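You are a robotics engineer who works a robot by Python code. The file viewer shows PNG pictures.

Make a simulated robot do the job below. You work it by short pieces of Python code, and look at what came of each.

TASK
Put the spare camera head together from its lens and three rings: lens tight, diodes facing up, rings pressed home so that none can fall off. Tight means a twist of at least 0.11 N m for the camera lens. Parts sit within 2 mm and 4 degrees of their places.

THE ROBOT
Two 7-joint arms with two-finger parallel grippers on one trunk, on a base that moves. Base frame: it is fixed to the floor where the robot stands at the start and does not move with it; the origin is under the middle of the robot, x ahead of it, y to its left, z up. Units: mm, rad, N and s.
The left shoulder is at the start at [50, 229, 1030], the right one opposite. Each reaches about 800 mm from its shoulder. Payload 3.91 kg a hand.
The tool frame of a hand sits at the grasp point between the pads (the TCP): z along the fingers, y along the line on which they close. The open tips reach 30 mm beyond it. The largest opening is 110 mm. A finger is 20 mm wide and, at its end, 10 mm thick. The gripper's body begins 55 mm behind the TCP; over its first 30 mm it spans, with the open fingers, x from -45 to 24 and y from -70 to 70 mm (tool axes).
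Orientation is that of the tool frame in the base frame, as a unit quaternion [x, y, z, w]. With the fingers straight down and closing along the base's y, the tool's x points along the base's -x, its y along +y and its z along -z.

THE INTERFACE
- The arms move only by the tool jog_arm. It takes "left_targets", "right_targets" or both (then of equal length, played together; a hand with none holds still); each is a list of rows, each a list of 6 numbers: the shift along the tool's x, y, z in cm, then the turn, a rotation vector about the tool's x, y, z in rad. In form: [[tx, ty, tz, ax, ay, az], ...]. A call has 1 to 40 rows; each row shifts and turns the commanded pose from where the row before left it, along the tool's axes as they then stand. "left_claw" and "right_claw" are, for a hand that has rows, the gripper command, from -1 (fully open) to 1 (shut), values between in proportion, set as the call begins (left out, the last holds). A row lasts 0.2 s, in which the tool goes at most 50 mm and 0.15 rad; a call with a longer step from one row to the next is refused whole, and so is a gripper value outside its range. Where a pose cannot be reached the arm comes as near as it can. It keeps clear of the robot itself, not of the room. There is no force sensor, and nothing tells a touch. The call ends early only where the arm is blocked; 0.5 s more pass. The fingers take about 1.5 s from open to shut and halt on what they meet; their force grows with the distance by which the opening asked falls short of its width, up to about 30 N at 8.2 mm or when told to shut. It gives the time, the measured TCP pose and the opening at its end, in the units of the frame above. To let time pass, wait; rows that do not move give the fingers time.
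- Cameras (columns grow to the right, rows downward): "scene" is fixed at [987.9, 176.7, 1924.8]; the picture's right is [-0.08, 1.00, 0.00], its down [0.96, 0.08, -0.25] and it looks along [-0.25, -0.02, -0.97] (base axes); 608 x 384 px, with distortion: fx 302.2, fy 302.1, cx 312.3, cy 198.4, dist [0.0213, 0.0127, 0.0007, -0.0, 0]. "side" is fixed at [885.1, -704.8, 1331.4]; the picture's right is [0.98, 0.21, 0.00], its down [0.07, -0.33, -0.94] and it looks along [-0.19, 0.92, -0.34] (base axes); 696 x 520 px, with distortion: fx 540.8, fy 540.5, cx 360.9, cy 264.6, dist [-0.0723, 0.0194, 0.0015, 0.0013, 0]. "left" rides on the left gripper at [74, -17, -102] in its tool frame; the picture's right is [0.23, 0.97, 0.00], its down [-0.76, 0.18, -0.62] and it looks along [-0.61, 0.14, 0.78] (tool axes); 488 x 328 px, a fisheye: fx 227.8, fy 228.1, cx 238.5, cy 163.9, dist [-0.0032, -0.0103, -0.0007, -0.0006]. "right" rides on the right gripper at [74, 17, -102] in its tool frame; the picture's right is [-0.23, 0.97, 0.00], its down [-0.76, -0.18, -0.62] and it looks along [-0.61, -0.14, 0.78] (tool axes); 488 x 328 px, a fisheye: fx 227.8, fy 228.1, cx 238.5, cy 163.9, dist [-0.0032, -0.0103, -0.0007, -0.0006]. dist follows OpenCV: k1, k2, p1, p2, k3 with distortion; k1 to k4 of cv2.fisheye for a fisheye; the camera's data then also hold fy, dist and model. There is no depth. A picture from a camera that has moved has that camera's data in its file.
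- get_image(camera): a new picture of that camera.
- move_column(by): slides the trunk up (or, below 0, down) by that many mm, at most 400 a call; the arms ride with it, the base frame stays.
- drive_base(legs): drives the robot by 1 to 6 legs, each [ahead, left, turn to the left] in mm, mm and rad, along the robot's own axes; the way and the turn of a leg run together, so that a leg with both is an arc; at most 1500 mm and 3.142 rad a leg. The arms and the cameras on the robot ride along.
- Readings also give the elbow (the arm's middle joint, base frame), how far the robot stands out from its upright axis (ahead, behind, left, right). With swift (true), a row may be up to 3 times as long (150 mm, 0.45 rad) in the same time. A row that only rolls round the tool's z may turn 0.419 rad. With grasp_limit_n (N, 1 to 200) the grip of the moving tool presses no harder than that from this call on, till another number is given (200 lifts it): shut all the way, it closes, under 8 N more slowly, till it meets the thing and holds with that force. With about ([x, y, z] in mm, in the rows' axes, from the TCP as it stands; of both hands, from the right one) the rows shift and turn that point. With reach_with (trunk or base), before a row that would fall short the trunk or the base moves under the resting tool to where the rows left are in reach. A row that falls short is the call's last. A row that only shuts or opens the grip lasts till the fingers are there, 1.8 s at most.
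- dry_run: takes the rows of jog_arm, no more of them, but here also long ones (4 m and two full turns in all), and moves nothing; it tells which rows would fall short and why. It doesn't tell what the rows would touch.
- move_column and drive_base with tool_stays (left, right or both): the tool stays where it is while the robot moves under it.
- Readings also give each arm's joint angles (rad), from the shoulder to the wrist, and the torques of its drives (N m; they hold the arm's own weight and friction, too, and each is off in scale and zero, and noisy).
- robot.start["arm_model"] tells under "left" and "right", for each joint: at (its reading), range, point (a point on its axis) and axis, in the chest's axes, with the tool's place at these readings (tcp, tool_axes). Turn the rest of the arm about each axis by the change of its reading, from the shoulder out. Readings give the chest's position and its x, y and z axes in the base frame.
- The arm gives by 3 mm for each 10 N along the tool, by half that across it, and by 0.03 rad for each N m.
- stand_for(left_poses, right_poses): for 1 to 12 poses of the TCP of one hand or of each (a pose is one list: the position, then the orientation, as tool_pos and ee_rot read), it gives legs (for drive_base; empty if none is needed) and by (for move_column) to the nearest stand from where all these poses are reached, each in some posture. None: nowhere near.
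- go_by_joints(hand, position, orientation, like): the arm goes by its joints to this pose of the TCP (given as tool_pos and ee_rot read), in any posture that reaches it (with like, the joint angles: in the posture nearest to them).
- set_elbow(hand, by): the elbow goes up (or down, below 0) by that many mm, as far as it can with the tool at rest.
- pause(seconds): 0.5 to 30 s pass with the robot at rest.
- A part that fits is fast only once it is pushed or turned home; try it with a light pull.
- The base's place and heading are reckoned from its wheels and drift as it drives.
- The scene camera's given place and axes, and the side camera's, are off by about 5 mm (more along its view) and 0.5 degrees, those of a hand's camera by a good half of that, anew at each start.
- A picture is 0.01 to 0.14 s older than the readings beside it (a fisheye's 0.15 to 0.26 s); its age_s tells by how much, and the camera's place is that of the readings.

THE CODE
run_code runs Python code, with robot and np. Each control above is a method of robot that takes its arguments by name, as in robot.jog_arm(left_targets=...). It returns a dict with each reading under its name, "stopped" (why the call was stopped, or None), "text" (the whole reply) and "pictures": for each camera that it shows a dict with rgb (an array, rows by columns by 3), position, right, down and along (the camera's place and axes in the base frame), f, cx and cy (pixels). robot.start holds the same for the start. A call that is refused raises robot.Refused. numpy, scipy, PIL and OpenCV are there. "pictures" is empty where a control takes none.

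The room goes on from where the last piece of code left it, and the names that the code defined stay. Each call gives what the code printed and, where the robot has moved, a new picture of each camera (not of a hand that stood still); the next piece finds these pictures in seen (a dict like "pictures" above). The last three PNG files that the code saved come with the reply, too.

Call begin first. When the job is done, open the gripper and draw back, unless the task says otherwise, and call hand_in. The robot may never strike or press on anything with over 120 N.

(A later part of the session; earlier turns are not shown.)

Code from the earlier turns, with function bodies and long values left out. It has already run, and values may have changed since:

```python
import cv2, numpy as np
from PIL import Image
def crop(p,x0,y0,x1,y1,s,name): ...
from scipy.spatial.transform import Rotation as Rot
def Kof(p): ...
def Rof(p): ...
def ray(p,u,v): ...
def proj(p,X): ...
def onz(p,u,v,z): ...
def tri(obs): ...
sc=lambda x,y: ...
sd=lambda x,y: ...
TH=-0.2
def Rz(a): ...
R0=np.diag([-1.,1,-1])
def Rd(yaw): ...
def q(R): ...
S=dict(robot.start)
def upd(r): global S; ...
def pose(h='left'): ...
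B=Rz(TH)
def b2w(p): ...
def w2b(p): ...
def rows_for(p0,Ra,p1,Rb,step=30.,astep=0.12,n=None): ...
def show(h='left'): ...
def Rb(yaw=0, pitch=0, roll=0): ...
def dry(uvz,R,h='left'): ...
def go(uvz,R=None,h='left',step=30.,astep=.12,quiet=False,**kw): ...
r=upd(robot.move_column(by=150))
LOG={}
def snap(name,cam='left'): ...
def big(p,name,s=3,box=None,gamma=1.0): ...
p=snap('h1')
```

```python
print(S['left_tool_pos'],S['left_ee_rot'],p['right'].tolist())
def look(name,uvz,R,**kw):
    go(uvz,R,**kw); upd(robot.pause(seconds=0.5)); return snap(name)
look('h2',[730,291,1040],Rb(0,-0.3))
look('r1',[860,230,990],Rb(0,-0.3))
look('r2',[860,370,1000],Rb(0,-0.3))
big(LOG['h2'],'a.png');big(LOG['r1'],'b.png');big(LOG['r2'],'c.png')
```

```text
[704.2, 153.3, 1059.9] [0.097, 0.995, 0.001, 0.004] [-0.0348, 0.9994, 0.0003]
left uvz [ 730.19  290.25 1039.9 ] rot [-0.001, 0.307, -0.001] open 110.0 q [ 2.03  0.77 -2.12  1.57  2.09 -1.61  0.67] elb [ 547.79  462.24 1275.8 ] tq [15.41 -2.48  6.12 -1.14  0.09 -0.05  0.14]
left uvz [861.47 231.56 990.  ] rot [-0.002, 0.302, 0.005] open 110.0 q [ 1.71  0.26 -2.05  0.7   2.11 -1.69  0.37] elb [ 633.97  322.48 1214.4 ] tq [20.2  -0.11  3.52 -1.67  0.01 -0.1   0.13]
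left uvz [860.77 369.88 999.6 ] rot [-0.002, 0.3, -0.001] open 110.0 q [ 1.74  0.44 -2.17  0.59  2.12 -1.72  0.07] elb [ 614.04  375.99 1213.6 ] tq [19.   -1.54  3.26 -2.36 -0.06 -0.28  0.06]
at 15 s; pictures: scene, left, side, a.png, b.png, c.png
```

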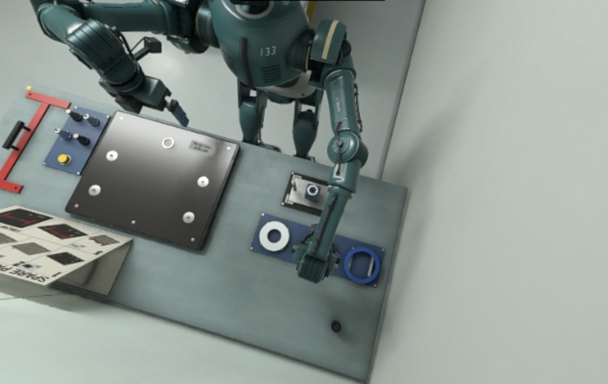

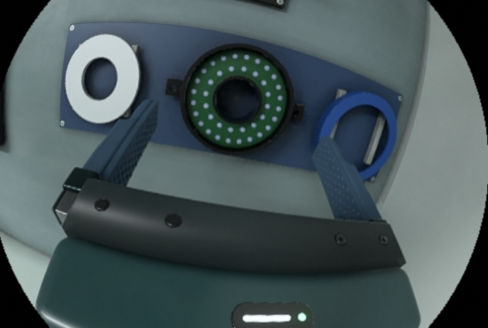

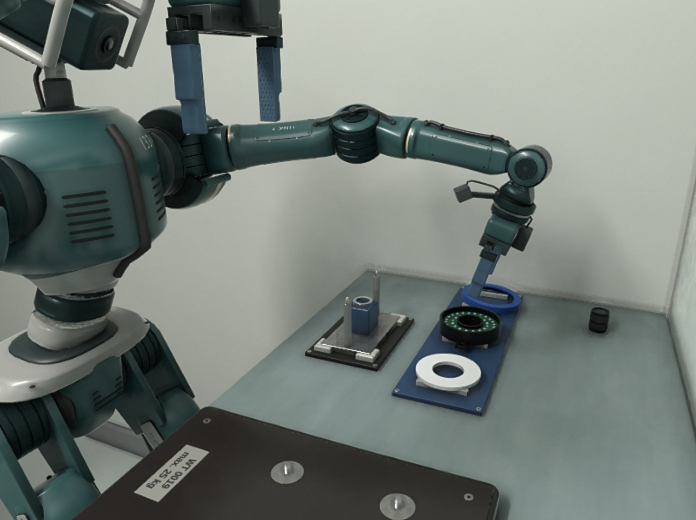

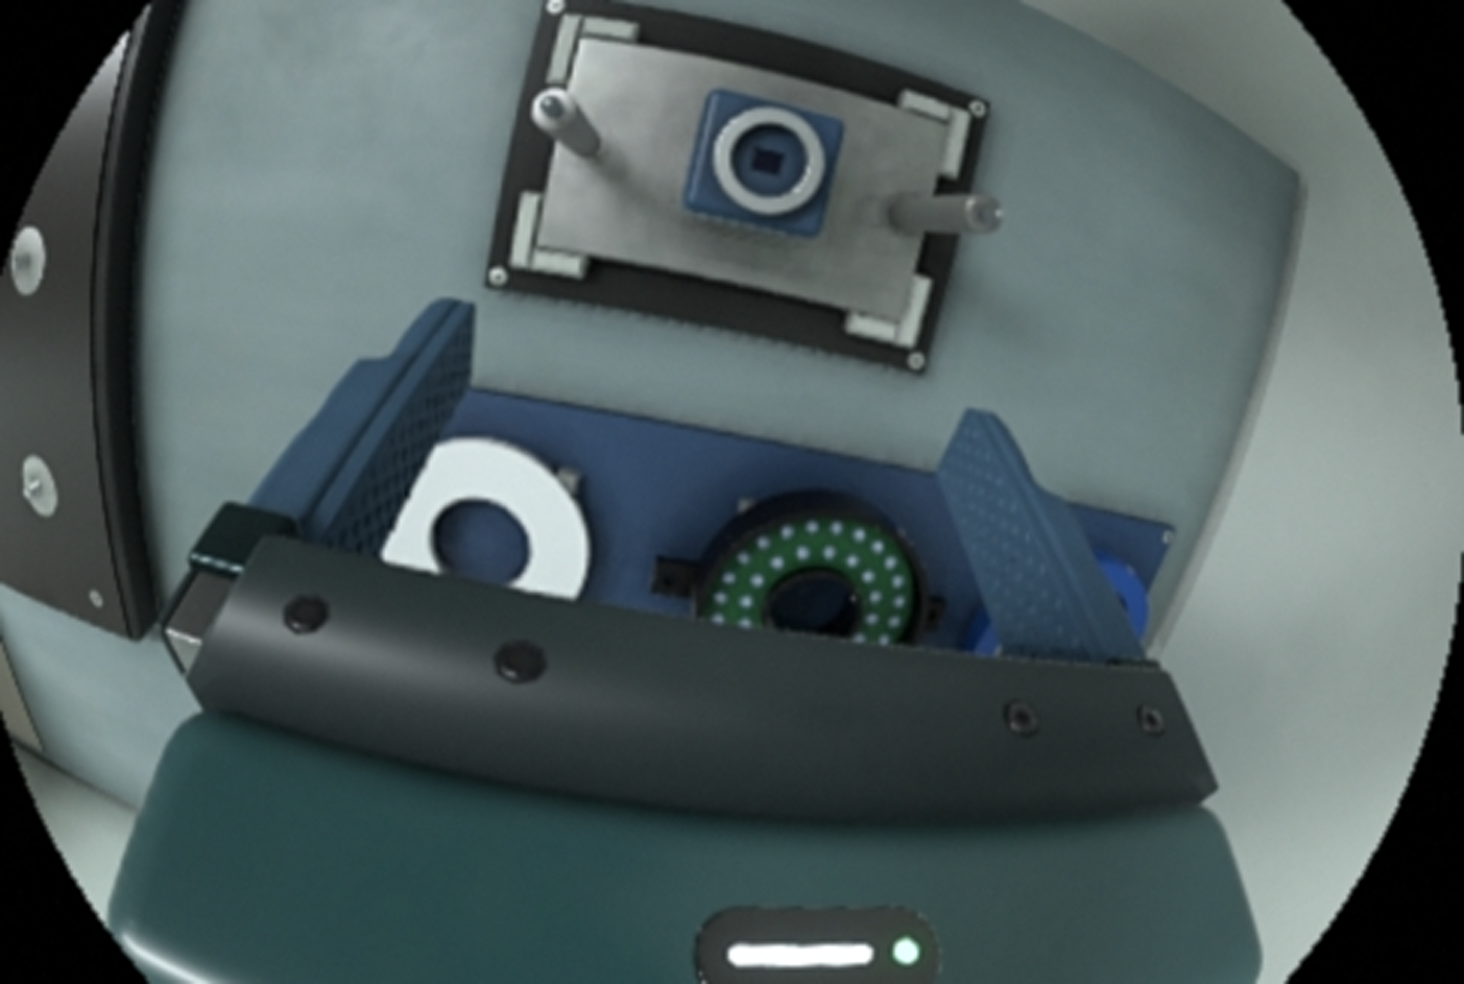

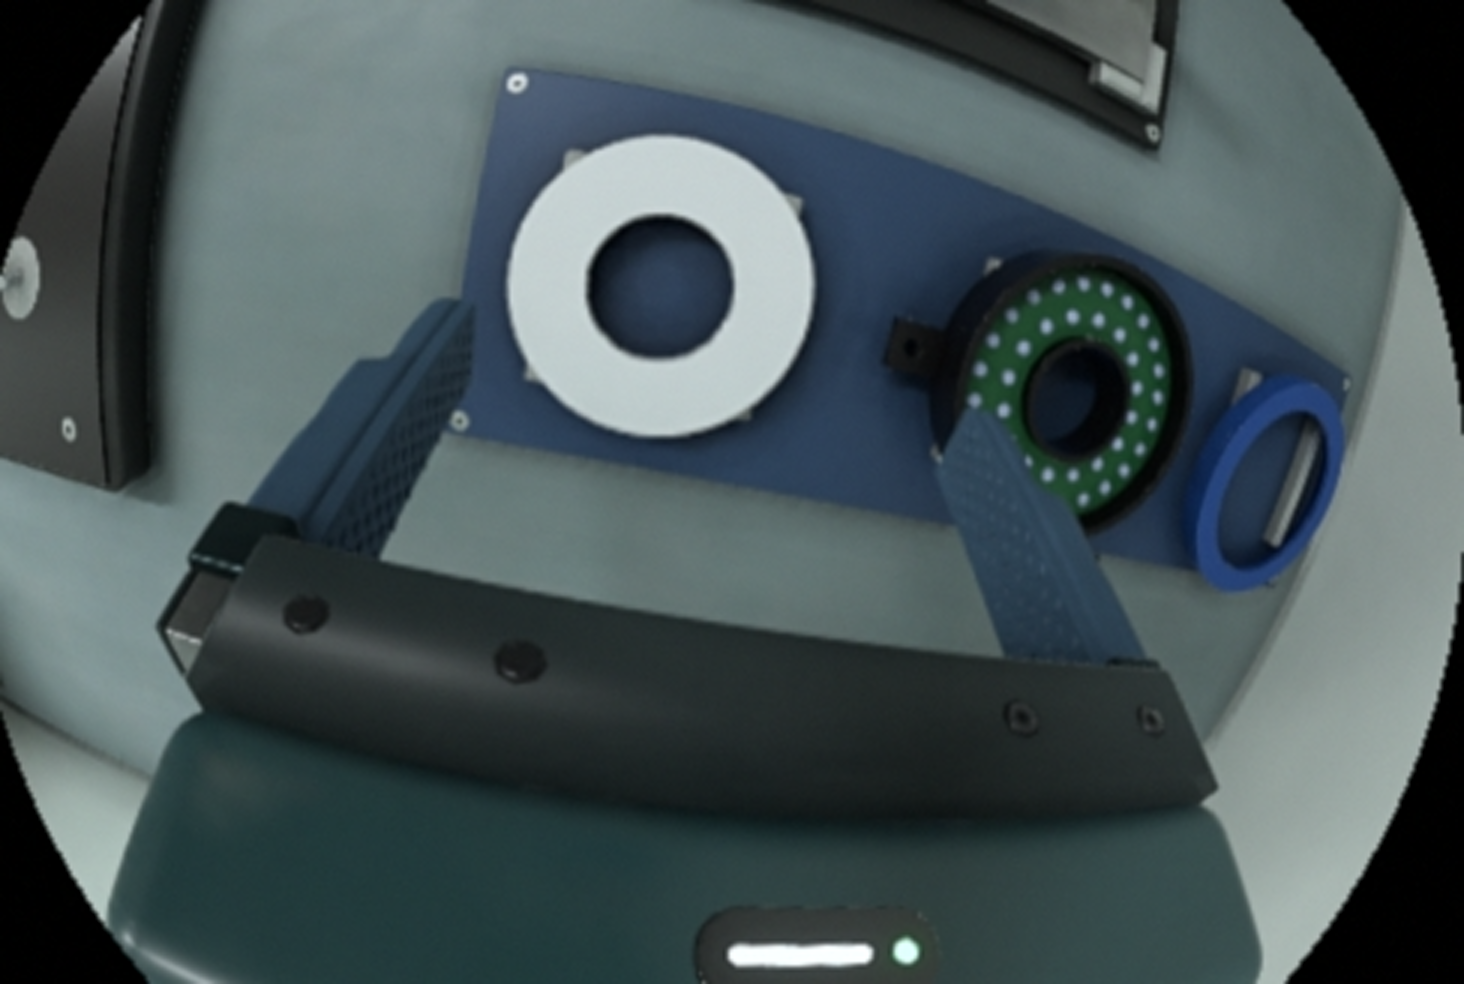

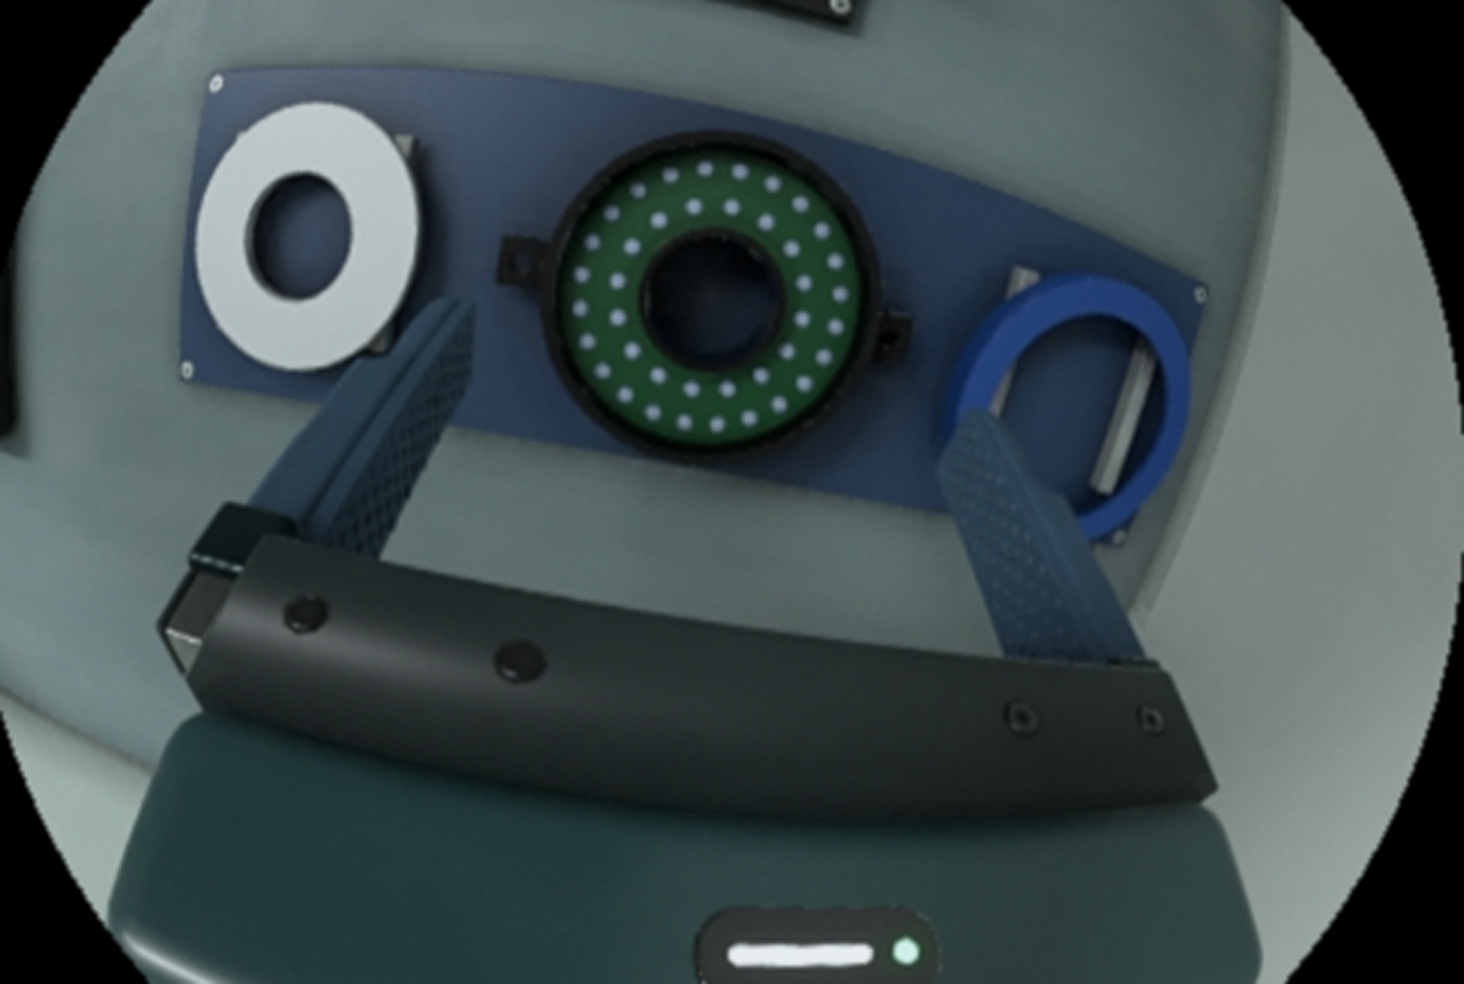

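```python
look('r3',[830,470,990],Rb(0,0))
look('r4',[820,360,990],Rb(0.9,0))
look('r5',[820,360,990],Rb(-0.9,0))
look('r6',[780,360,1080],Rb(-1.5,0))
big(LOG['r3'],'a.png');big(LOG['r4'],'b.png');big(LOG['r5'],'c.png')
```

```text
left uvz [828.19 469.7  989.3 ] rot [-0.005, 0.01, -0.004] open 110.0 q [ 1.89  0.88 -2.16  1.1   1.92 -1.38  0.12] elb [ 535.07  489.25 1233.3 ] tq [15.87 -3.53  5.29 -1.78  0.05 -0.01  0.14]
left uvz [820.46 360.38 991.1 ] rot [0.005, -0.004, 0.902] open 110.0 q [ 1.91  0.81 -2.11  1.36  1.86 -1.34  1.36] elb [ 546.88  472.77 1243.2 ] tq [16.36 -2.79  6.06 -1.03  0.01  0.07  0.11]
left uvz [819.54 359.89 988.2 ] rot [-0.002, -0.002, -0.901] open 110.0 q [ 1.83  0.84 -1.99  1.37  1.79 -1.39 -0.43] elb [ 547.74  479.07 1231.1 ] tq [15.55 -1.6   6.46 -0.78 -0.08  0.03  0.08]
left uvz [ 779.08  359.65 1080.1 ] rot [0.004, 0.003, -1.502] open 110.0 q [ 2.    0.95 -1.91  1.53  1.81 -1.6  -0.95] elb [ 514.39  498.12 1256.6 ] tq [13.77 -3.61  6.64 -1.22  0.05  0.17  0.05]
at 25 s; pictures: scene, left, side, a.png, b.png, c.png
```

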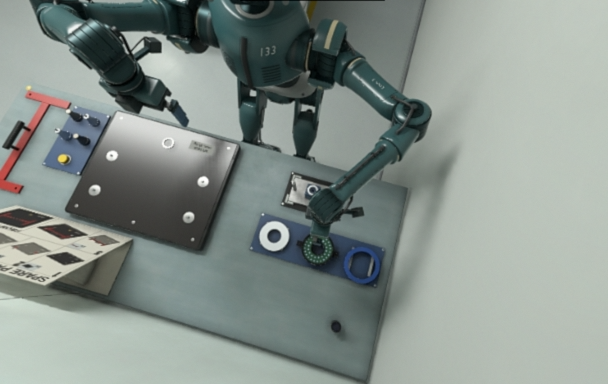

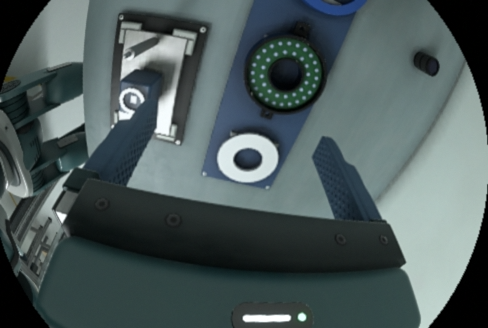

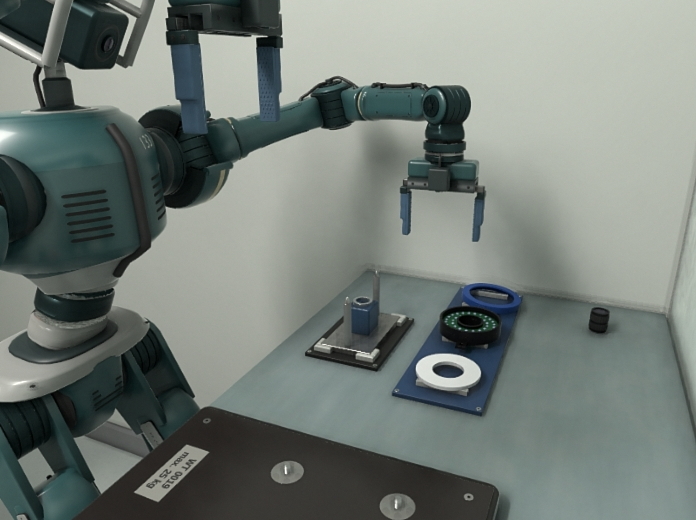

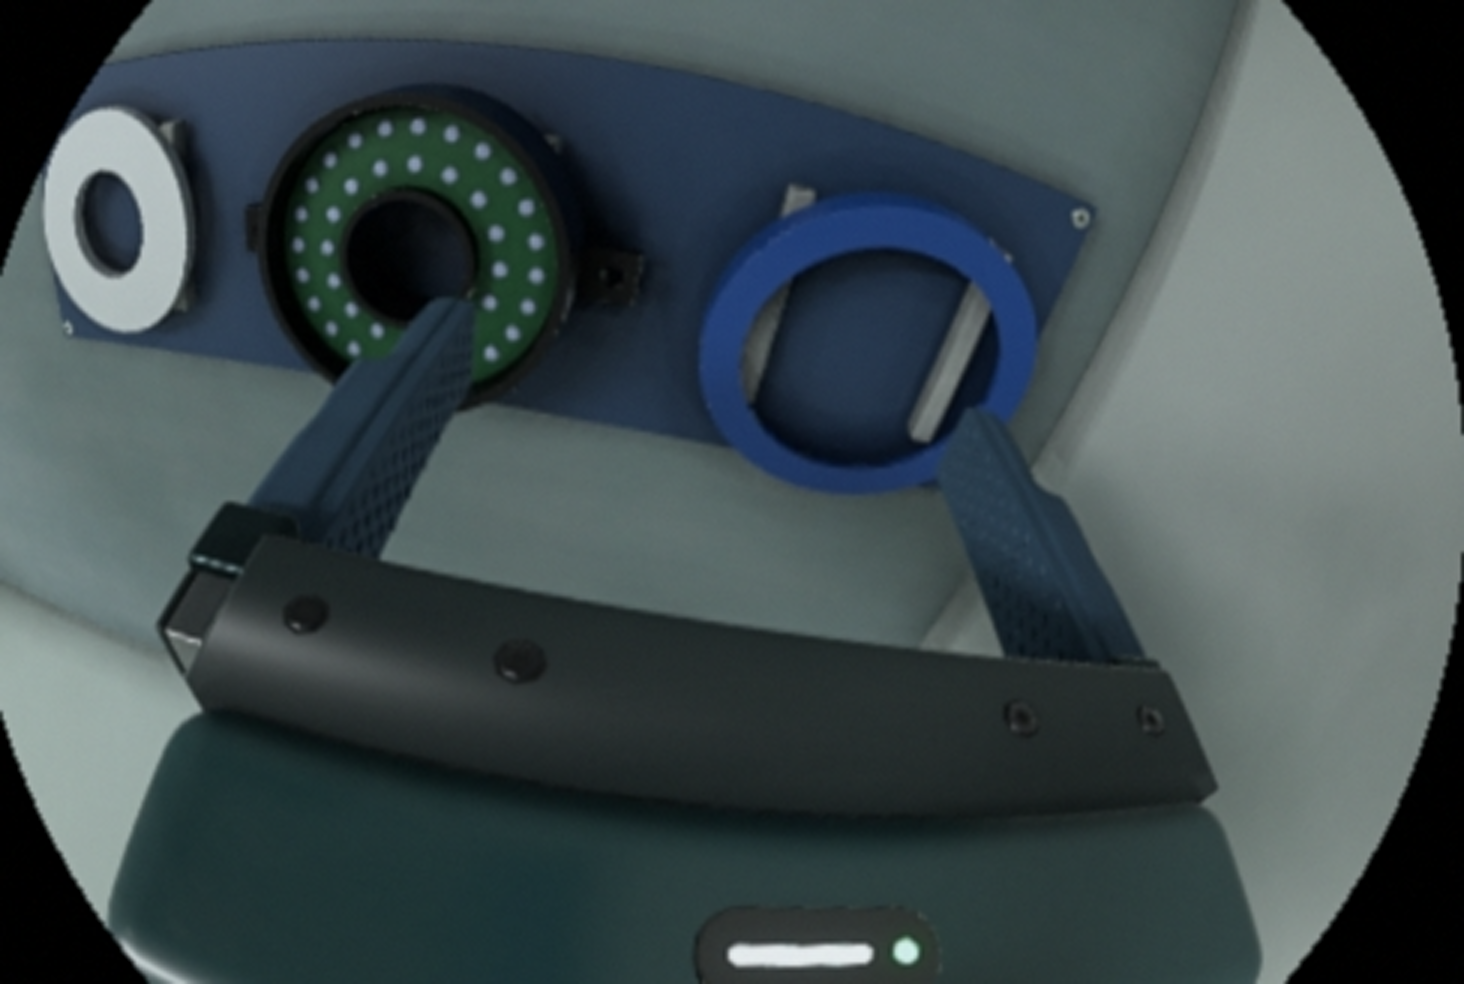

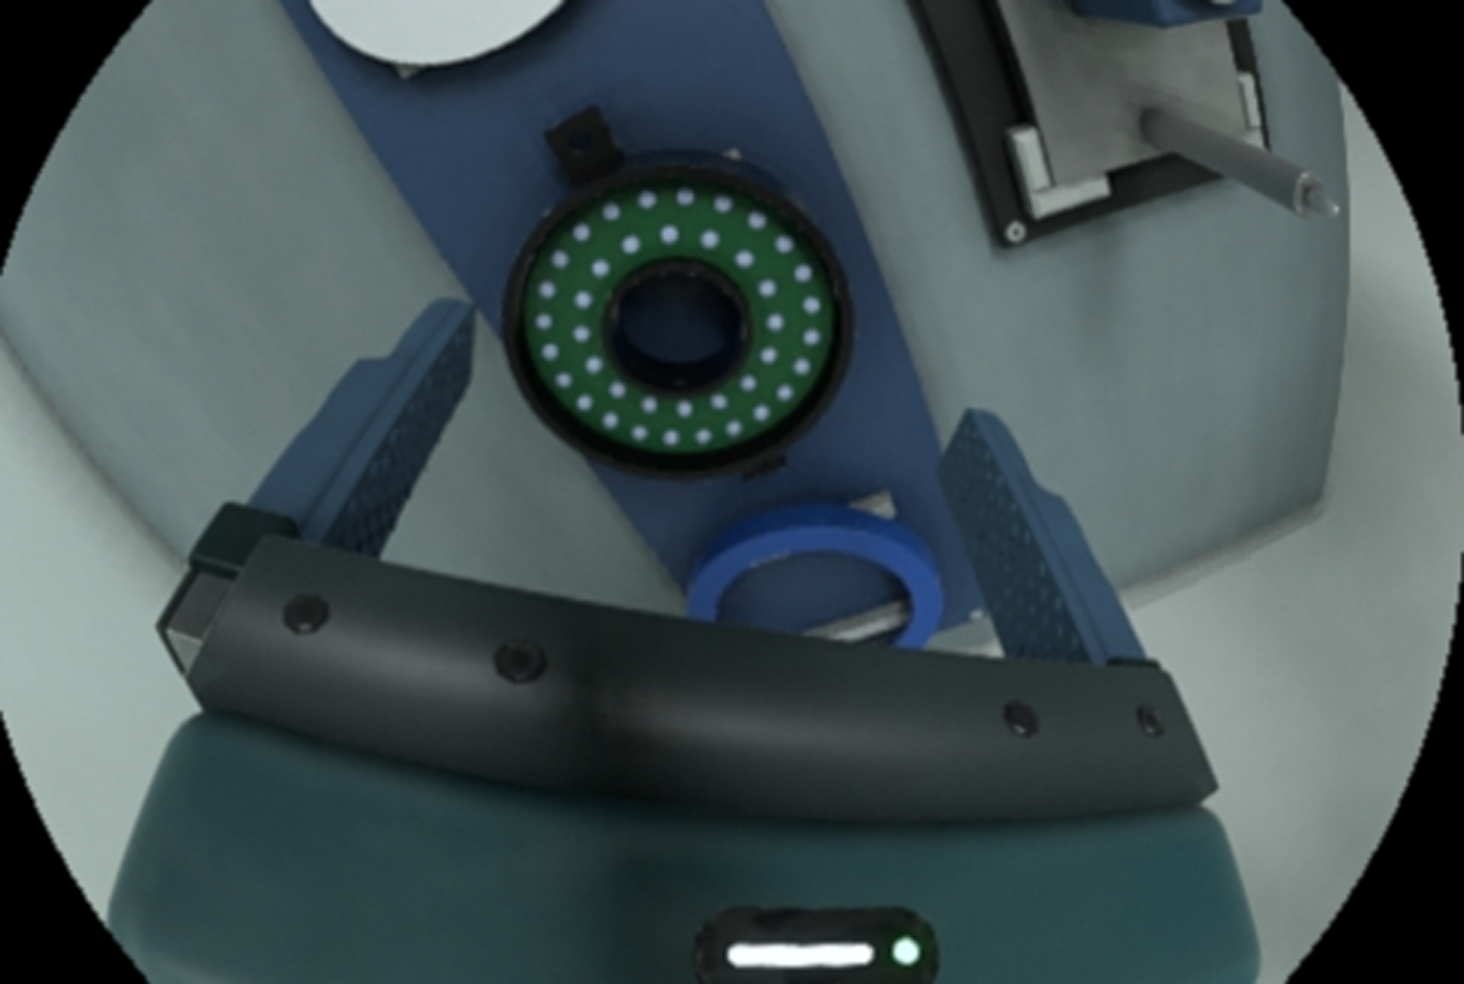

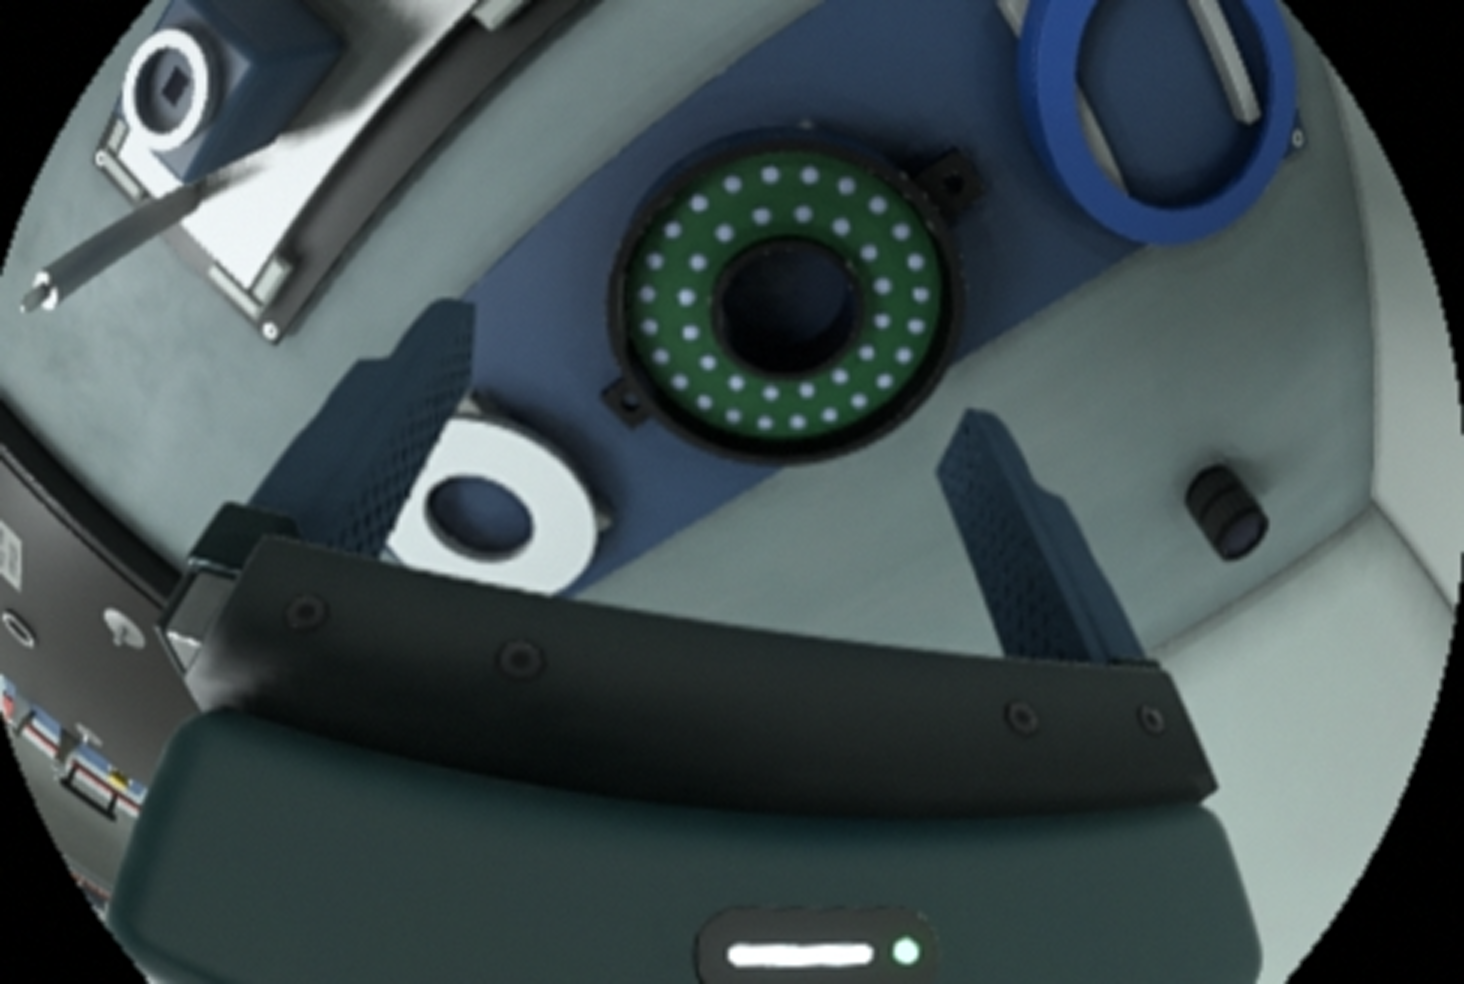

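```python
look('h3',[670,300,1045],Rb(-1.5,0))
look('h4',[630,290,1045],Rb(0,0))
look('h5',[665,280,1045],Rb(1.5,0))
look('r7',[830,330,1040],Rb(1.5,0))
look('r8',[800,330,1060],Rb(0.2,0.4))
look('l1',[960,450,1000],Rb(0.2,0.5))
big(LOG['h3'],'a.png');big(LOG['h5'],'b.png');big(LOG['l1'],'c.png')
```

```text
left uvz [ 670.99  300.9  1046.2 ] rot [0.002, -0.002, -1.5] open 110.0 q [ 2.06  1.1  -1.96  2.07  1.79 -1.52 -0.58] elb [ 473.95  529.51 1248.8 ] tq [10.65 -4.03  6.35 -1.05  0.06  0.    0.06]
left uvz [ 629.07  290.26 1044.4 ] rot [-0.001, -0.006, -0.0] open 110.0 q [ 2.13  1.16 -2.    2.23  1.79 -1.51  1.03] elb [ 455.8   534.51 1247.5 ] tq [ 9.8  -4.25  5.82 -0.62  0.06  0.2   0.15]
left uvz [ 665.97  279.38 1044.8 ] rot [-0.001, 0.009, 1.503] open 110.0 q [ 2.18  1.03 -2.09  2.09  1.85 -1.43  2.47] elb [ 479.55  515.96 1268.7 ] tq [11.77 -3.23  6.1  -1.24  0.01  0.04  0.05]
left uvz [ 829.77  330.54 1039.6 ] rot [-0.001, 0.007, 1.5] open 110.0 q [ 1.94  0.74 -2.03  1.32  1.89 -1.45  1.99] elb [ 560.04  455.14 1262.5 ] tq [16.49 -2.54  6.16 -1.12 -0.08  0.2   0.15]
left uvz [ 800.06  330.64 1061.3 ] rot [0.042, -0.401, 0.197] open 110.0 q [ 2.1   0.98 -2.08  1.83  1.48 -1.23  1.04] elb [ 496.9   504.88 1270.3 ] tq [12.9  -3.96  6.85 -1.42 -0.2   0.26  0.08]
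left uvz [959.29 449.64 999.4 ] rot [0.05, -0.496, 0.196] open 110.0 q [ 1.72  0.73 -1.97  0.9   1.65 -0.95  0.41] elb [ 574.8   452.82 1209.8 ] tq [18.63 -1.37  5.08 -0.94 -0.2   0.6   0.15]
at 41 s; pictures: scene, left, side, a.png, b.png, c.png
```

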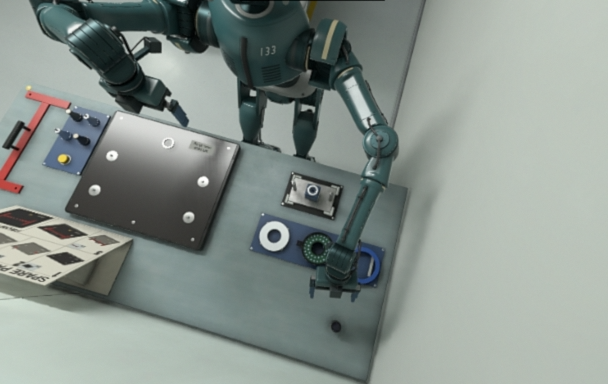

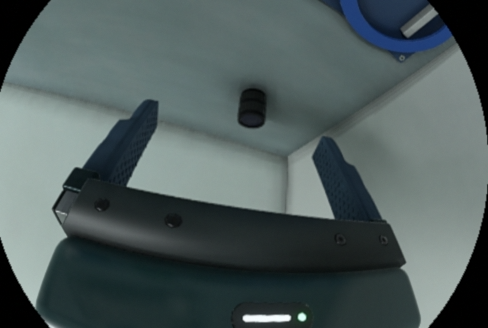

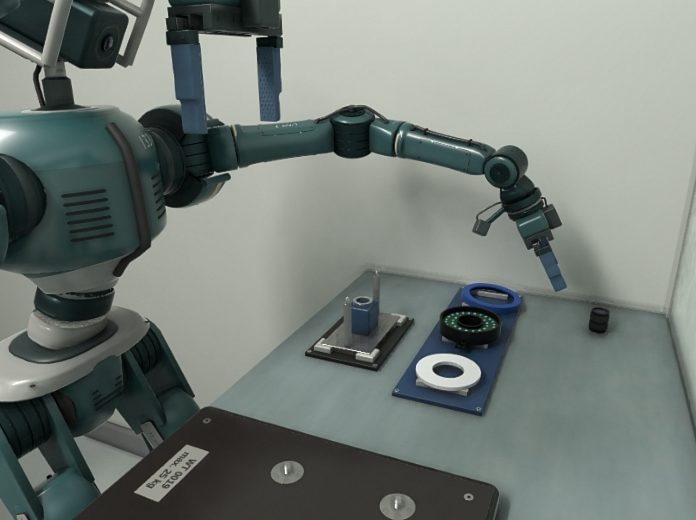

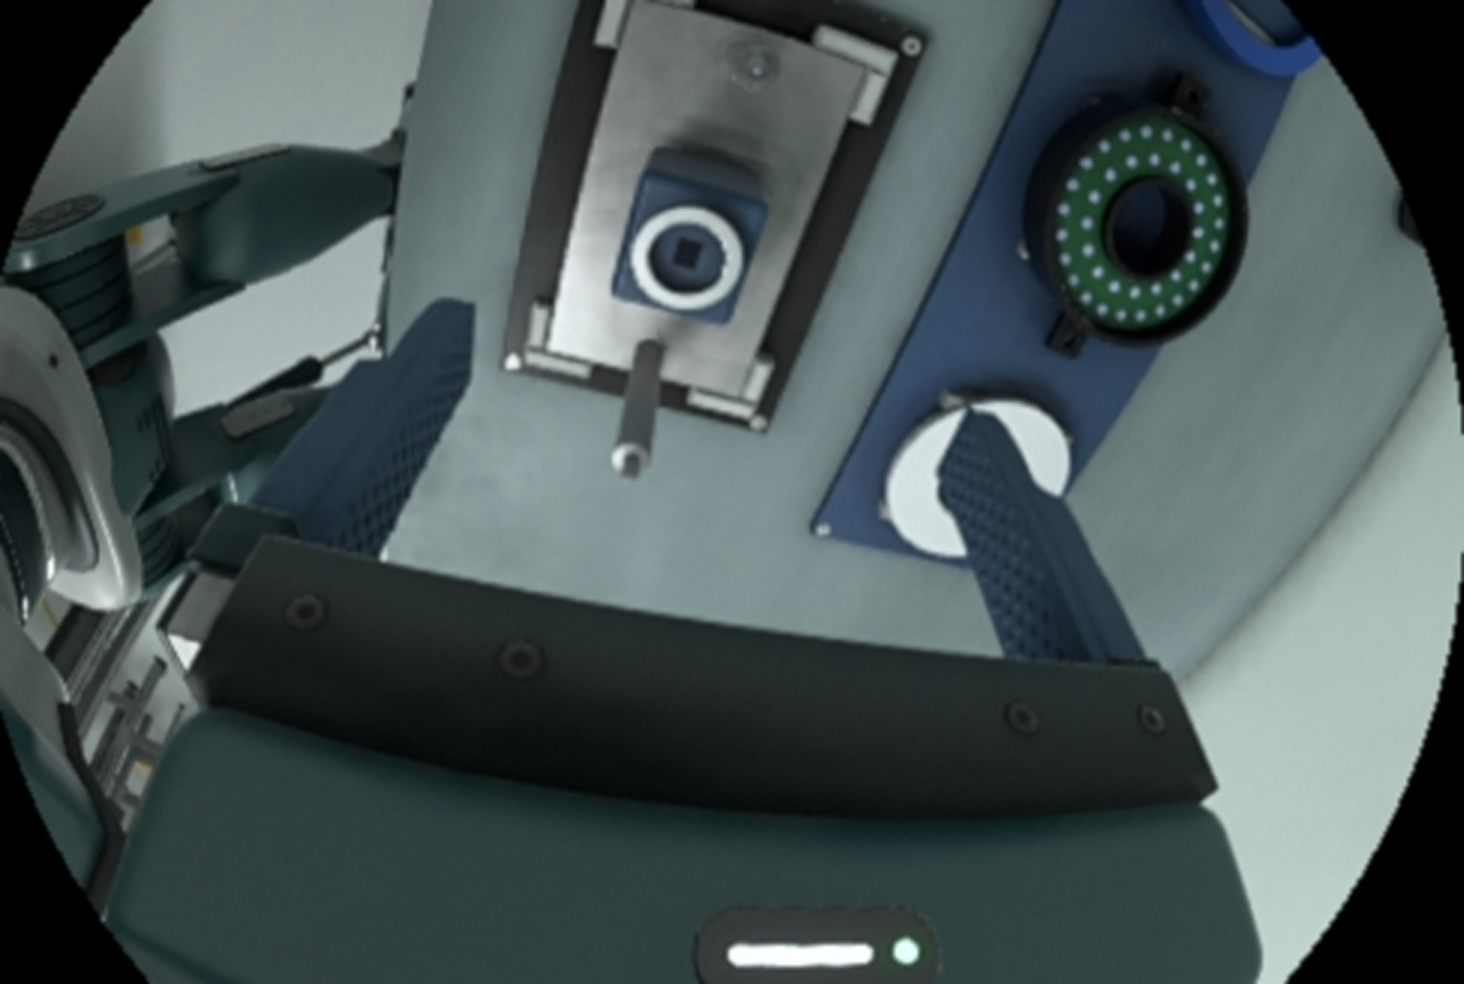

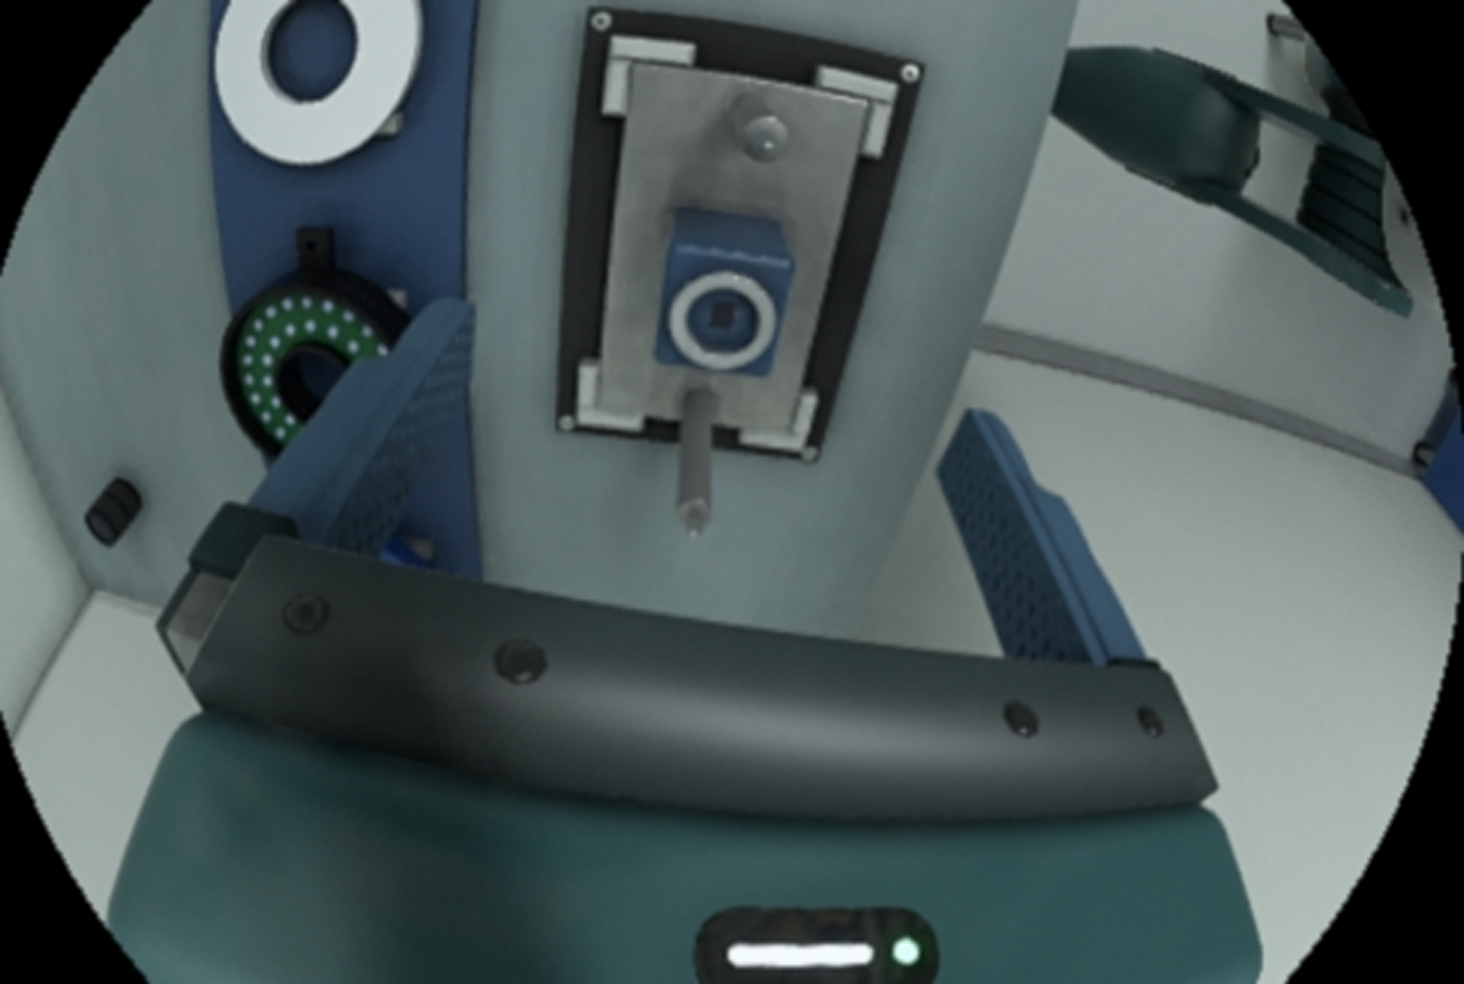

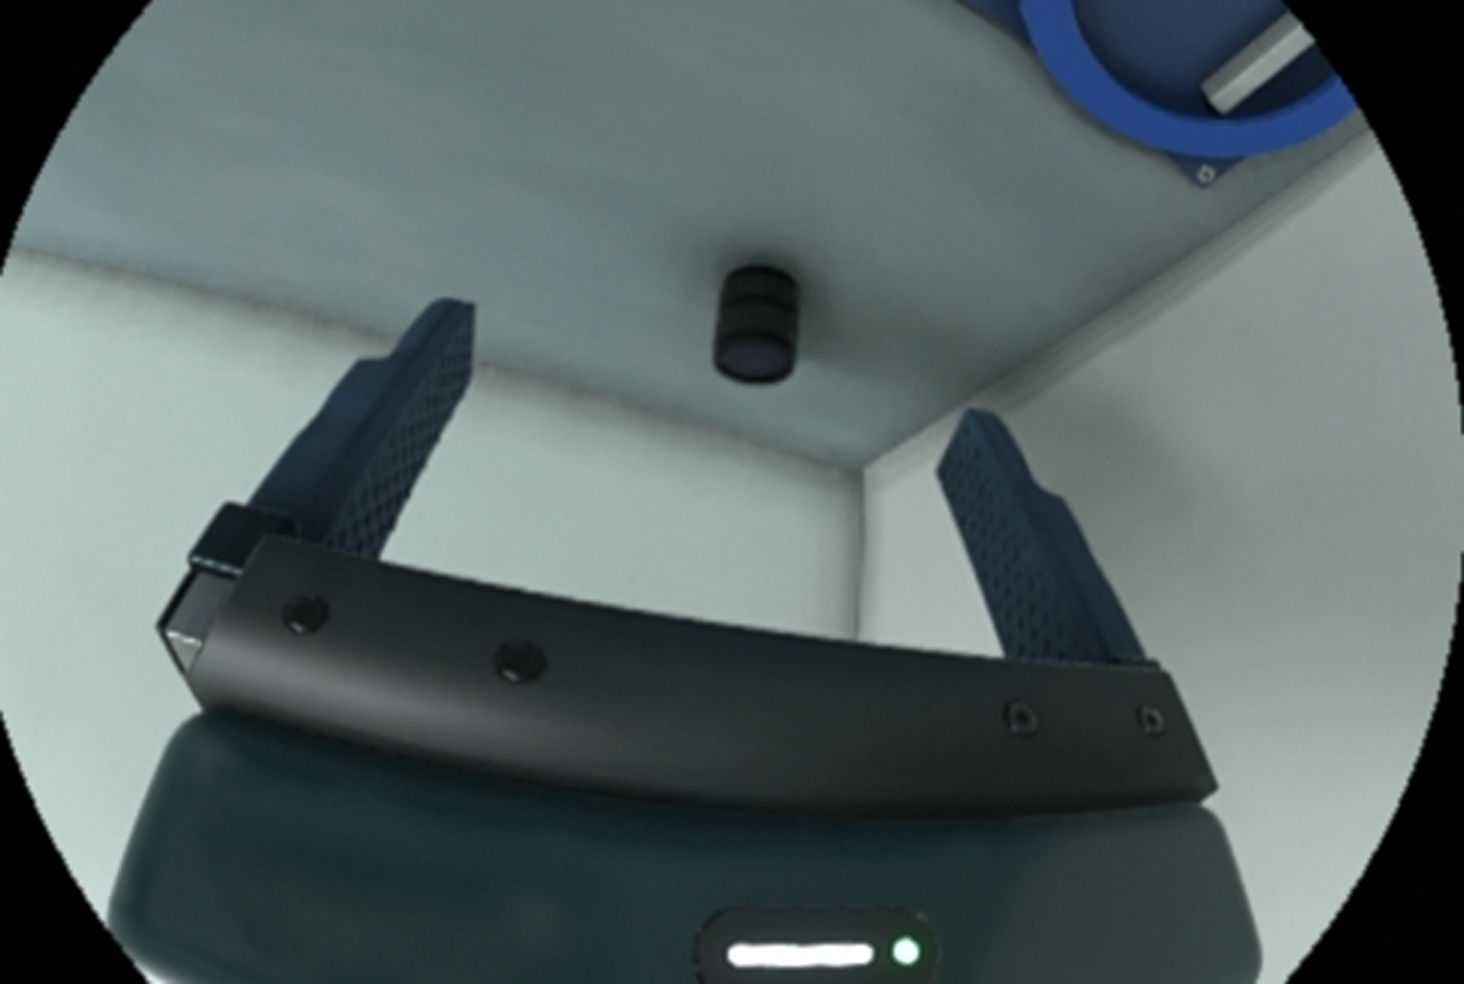

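```python
from scipy.optimize import least_squares
from scipy import ndimage as ndi
import pickle
def nomcam(p):
    R=Rof(p);U,_,Vt=np.linalg.svd(R);return B.T@np.array(p['position']),B.T@(U@Vt)
def mk(p,c,R):
    d=dict(p);d['position']=c;d['right'],d['down'],d['along']=R.T;return d
def bc(p): return mk(p,*nomcam(p))
# nominal mount
Ms=[(LOG[k]['tcp'][1].T@(LOG[k]['position']-LOG[k]['tcp'][0]),Rot.from_matrix(LOG[k]['tcp'][1].T@Rof(LOG[k])).as_rotvec()) for k in LOG]
Mt=np.mean([m[0] for m in Ms],0);MR=Rot.from_rotvec(np.mean([m[1] for m in Ms],0)).as_matrix()
print(Mt,np.std([m[0] for m in Ms],0),np.std([m[1] for m in Ms],0)*1000); print(np.round(MR,4).tolist())
def leds(p):
    im=p['rgb'].astype(float)
    g=((im[...,1]>im[...,0]*1.35)&(im[...,1]>im[...,2]*1.15)&(im[...,1]>35))
    g[215:]=False
    g=ndi.binary_opening(g,iterations=1); gc=ndi.binary_closing(g,iterations=4)
    lab,n=ndi.label(gc)
    if n==0: return np.zeros((0,2))
    sz=ndi.sum(gc,lab,range(1,n+1)); m=ndi.binary_dilation(lab==1+np.argmax(sz),iterations=1)
    b=im[...,0]+im[...,2]; bs=ndi.gaussian_filter(b,0.8)
    pk=(bs==ndi.maximum_filter(bs,5))&m&(bs>210)
    out=[]
    for y,x in zip(*np.nonzero(pk)):
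        if y<5 or x<5 or x>480: continue
        yy,xx=np.mgrid[y-4:y+5,x-4:x+5];w=b[y-4:y+5,x-4:x+5];w=np.clip(w-(0.45*w[3:6,3:6].max()+0.55*np.percentile(w,25)),0,None)*((yy-y)**2+(xx-x)**2<=13)
        out.append([(w*xx).sum()/w.sum(),(w*yy).sum()/w.sum()])
    return np.array(out).reshape(-1,2)
LD={k:leds(LOG[k]) for k in LOG}
for k in LD:
    if len(LD[k])>5:
        X=np.array([onz(bc(LOG[k]),*uv,912) for uv in LD[k]]); print(k,len(X),X.mean(0))
def t3(x,y): return ((x+.5)/3-.5,(y+.5)/3-.5)
SC={'n1':[('h1',546,28),('h2',556,6),('h5',910,72),('h3',513,361)],
'n2':[('h1',508,288),('h2',498,275),('h5',601,20),('h3',758,423),('r5',269,329)],
'n3':[('h1',889,366),('h2',916,360),('h5',566,423),('h3',911,45),('r4',1015,231),('r1',1153,132)],
'n4':[('h1',980,136),('h2',977,107),('h5',809,453)],
't1':[('r1',517,82),('r2',216,83),('h3',823,529)],
't2':[('r1',459,421),('r2',187,370),('r3',68,328)],
't3':[('r2',1200,294),('r3',1080,217),('h1',1120,516)],
't4':[('r2',1119,537),('r5',1298,138),('l1',1205,174)]}
SX={}
for n,o in SC.items():
    X,e=tri([(bc(LOG[k]),*t3(x,y)) for k,x,y in o]);SX[n]=X;print(n,X,e)
```

```text
[  73.55  -17.6  -103.08] [0.89 0.74 0.86] [1.45 1.95 1.33]
[[0.2275, -0.7613, -0.6071], [0.9738, 0.1781, 0.1416], [0.0003, -0.6234, 0.7819]]
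h1 8 [806.94 352.09 912.  ]
h2 14 [802.6 363.4 912. ]
r1 29 [832.36 363.34 912.  ]
r2 35 [840.28 372.11 912.  ]
r3 28 [822.55 380.64 912.  ]
r4 34 [837.79 366.84 912.  ]
r5 36 [837.36 374.68 912.  ]
r6 38 [835.26 377.3  912.  ]
h3 31 [828.37 368.58 912.  ]
h5 7 [837.21 336.06 912.  ]
r7 35 [840.86 360.08 912.  ]
r8 38 [826.25 362.77 912.  ]
n1 [597.03 202.39 861.83] [0.32 1.68 1.08 1.02]
n2 [720.47 203.4  867.04] [0.3  1.72 1.67 1.81 1.51]
n3 [719.6  392.83 868.46] [1.07 0.6  2.6  2.08 1.01 2.21]
n4 [596.23 395.35 861.6 ] [0.44 1.15 1.05]
t1 [777.22 150.51 871.16] [0.55 2.02 2.48]
t2 [900.86 150.37 872.26] [0.7  0.89 1.44]
t3 [775.66 590.04 867.79] [0.61 0.39 0.68]
t4 [896.51 581.16 879.8 ] [1.64 0.71 1.1 ]
at 41 s; pictures: none, as the robot has not moved
```

```python
r=robot.get_image(camera='left');print(r['text']);print(r['pictures']['left']['position'],LOG['l1']['position'],LOG['l1']['tcp'][0])
def spot(p,uv,rad=4.5):
    g=p['rgb'].astype(float).mean(2);x,y=uv
    for it in range(4):
        xi,yi=int(round(x)),int(round(y))
        if xi<7 or yi<7 or xi>g.shape[1]-8 or yi>g.shape[0]-8: return np.array(uv)
        yy,xx=np.mgrid[yi-7:yi+8,xi-7:xi+8];w=g[yi-7:yi+8,xi-7:xi+8];m=(yy-y)**2+(xx-x)**2<=rad**2
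        lo,hi=np.percentile(w[m],15),w[m].max();w=np.clip((w-lo)/(hi-lo)-0.25,0,0.4)*m
        x,y=(w*xx).sum()/w.sum(),(w*yy).sum()/w.sum()
    return np.array([x,y])
OB=[(k,n,np.array(t3(x,y))) for n,o in SC.items() for k,x,y in o]
def ledmodel(a):
    c=a[:3];o=np.arange(24)*2*np.pi/24+a[5];i=np.arange(16)*2*np.pi/16+a[6]
    return np.vstack([c+a[3]*np.stack([np.cos(o),np.sin(o),0*o],1),c+a[4]*np.stack([np.cos(i),np.sin(i),0*i],1)])
# per picture: fit the diode pattern on the plane
for k in ['r2','r4','r5','r7','r8','r6']:
    X=np.array([onz(bc(LOG[k]),*uv,905) for uv in LD[k]])[:,:2]
    c=X.mean(0)
    def f(a):
        r=np.linalg.norm(X-a[:2],axis=1);return np.minimum(abs(r-a[2]),abs(r-a[3]))
    s=least_squares(f,[*c,36,26],loss='soft_l1');d=X-s.x[:2];r=np.hypot(*d.T);an=np.arctan2(d[:,1],d[:,0]);o=r>s.x[2:].mean()
    print(k,s.x,np.angle(np.exp(24j*an[o]).mean())/24,np.angle(np.exp(16j*an[~o]).mean())/16,abs(np.exp(24j*an[o]).mean()),abs(np.exp(16j*an[~o]).mean()))
```

```text
taken
[ 915.6  233.  1055.9] [ 915.6  233.  1055.9] [1029.5  250.   999.7]
r2 [838.2  368.08  41.2   29.87] 0.003009593221227427 0.002760665212805119 0.9989477693396329 0.9993619534819436
r4 [836.89 364.31  40.59  29.37] 0.00432379960481967 0.003614585707438676 0.9969523992527192 0.9980482326170643
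r5 [837.1  371.5   40.79  29.61] 0.002392727718031859 0.00265194546674614 0.9983826174882531 0.9988750066512498
r7 [839.98 362.71  41.17  29.81] 0.0023111143962753476 0.0033284160631373953 0.9973928151681989 0.9982005432216787
r8 [830.29 365.39  40.6   29.46] 0.0003583505841072753 0.00049332627920966 0.9936223336707873 0.9984308668540235
r6 [836.54 374.09  41.32  29.9 ] 0.0005635871571699277 0.001028640622348279 0.9960008446732186 0.9970820165828342
at 41 s; pictures: none, as the robot has not moved
```

```python
LO=[]
for k in ['r1','r2','r3','r4','r5','r6','r7','r8','h3','h2']:
    X=np.array([onz(bc(LOG[k]),*uv,910) for uv in LD[k]])[:,:2]
    best=None
    for du in np.arange(-10,10.1,1):
        for dv in np.arange(-10,10.1,1):
            M=ledmodel(np.array([837+du,367+dv,0,39.8,28.8,0,0]))[:,:2]
            D=np.linalg.norm(X[:,None]-M[None],axis=2);c=np.minimum(D.min(1),3).mean()
            if best is None or c<best[0]: best=(c,D.argmin(1),D.min(1),du,dv)
    print(k,round(best[0],2),best[3:],(best[2]<2.5).sum(),len(X))
    LO+=[(k,j,uv) for j,d,uv in zip(best[1],best[2],LD[k]) if d<2.5]
OB=[(k,n,spot(LOG[k],np.array(t3(x,y)),4 if (abs(x-732)<450) else 3.2)) for n,o in SC.items() for k,x,y in o]
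names=list(SC)
MT0=np.array([74.,-17,-102])
def toolpose(p,src):
    if src=='cam':
        c,R=nomcam(p);Rt=R@MR.T;return c-Rt@MT0,Rt
    t,R=p['tcp'];return B.T@t,B.T@R
def camfrom(p,m,src,d=np.zeros(6)):
    t,R=toolpose(p,src);t=t+d[:3];R=Rot.from_rotvec(d[3:]).as_matrix()@R
    return mk(p,t+R@(MT0+m[:3]),R@Rot.from_rotvec(m[3:]).as_matrix()@MR)
keys=sorted(set([o[0] for o in OB+LO]))
def BA(src,sp=.6,sr=.003):
    def unpack(x): return x[:6],x[6:13],x[13:37].reshape(8,3),x[37:].reshape(-1,6)
    def f(x):
        m,a,Xs,D=unpack(x);L=ledmodel(a);res=[]
        for i,k in enumerate(keys):
            c=camfrom(LOG[k],m,src,D[i])
            pts=[Xs[names.index(n)] for kk,n,uv in OB if kk==k]+[L[j] for kk,j,uv in LO if kk==k]
            uvs=[uv for kk,n,uv in OB if kk==k]+[uv for kk,j,uv in LO if kk==k]
            res.append(((proj(c,pts)-np.array(uvs))/0.25).ravel())
        res.append((D/np.array([sp]*3+[sr]*3)).ravel());res.append(m/np.array([3,3,3,.006,.006,.006]))
        return np.concatenate(res)
    x0=np.concatenate([np.zeros(6),[837,367,910,39.8,28.8,0,0],np.array([SX[n] for n in names]).ravel(),np.zeros(6*len(keys))])
    s=least_squares(f,x0,loss='soft_l1',x_scale='jac');m,a,Xs,D=unpack(s.x)
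    cov=np.linalg.inv(s.jac.T@s.jac);sg=np.sqrt(np.diag(cov))
    print(src,'cost',s.cost,'rms px',0.25*np.sqrt(np.mean(s.fun[:-6-D.size]**2)));print('mount',m[:3],m[3:]*1000,'+-',sg[:3],sg[3:6]*1000);print('led',a,sg[6:9]);print(Xs);print('pose corr std',D[:,:3].std(0),D[:,3:].std(0)*1000)
    return m,a,Xs,D
o1=BA('cam');o2=BA('tcp')
```

```text
r1 0.51 (np.float64(0.0), np.float64(-8.0)) 29 29
r2 0.51 (np.float64(1.0), np.float64(1.0)) 35 35
r3 0.45 (np.float64(-5.0), np.float64(9.0)) 28 28
r4 0.61 (np.float64(-1.0), np.float64(-5.0)) 34 34
r5 0.43 (np.float64(-2.0), np.float64(5.0)) 36 36
r6 0.71 (np.float64(-2.0), np.float64(8.0)) 38 38
r7 0.6 (np.float64(3.0), np.float64(-7.0)) 35 35
r8 0.5 (np.float64(-10.0), np.float64(-3.0)) 38 38
h3 0.51 (np.float64(-9.0), np.float64(4.0)) 31 31
h2 0.55 (np.float64(-7.0), np.float64(-3.0)) 14 14
cam cost 100.75734854977075 rms px 0.19527907225883112
mount [-0.62 -1.52  2.65] [-5.17 -5.76 -1.4 ] +- [0.49 0.49 1.26] [1.66 1.82 2.34]
led [840.12 369.25 892.96  42.91  31.1    0.     0.  ] [0.37 0.35 1.21]
[[599.33 203.97 866.27]
 [720.77 204.7  867.49]
 [720.44 392.39 868.57]
 [599.61 393.33 864.6 ]
 [778.55 149.52 869.04]
 [902.69 149.95 868.7 ]
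 [777.16 587.53 869.69]
 [899.34 587.15 874.4 ]]
pose corr std [0.47 0.44 0.43] [2.75 1.06 1.35]
tcp cost 101.64160733471192 rms px 0.2010286958225218
mount [-1.19 -1.81  3.14] [-5.28 -5.14 -5.15] +- [0.51 0.49 1.32] [1.67 1.79 2.67]
led [839.57 370.44 891.68  42.84  31.04   0.01   0.01] [0.37 0.36 1.31]
[[599.9  204.71 865.97]
 [720.96 205.77 866.59]
 [719.92 393.13 867.36]
 [599.45 393.04 864.36]
 [778.89 150.84 867.82]
 [902.78 151.73 867.54]
 [775.97 588.   868.39]
 [899.67 589.67 869.51]]
pose corr std [0.34 0.4  0.46] [1.8  1.88 1.  ]
at 41 s; pictures: none, as the robot has not moved
```

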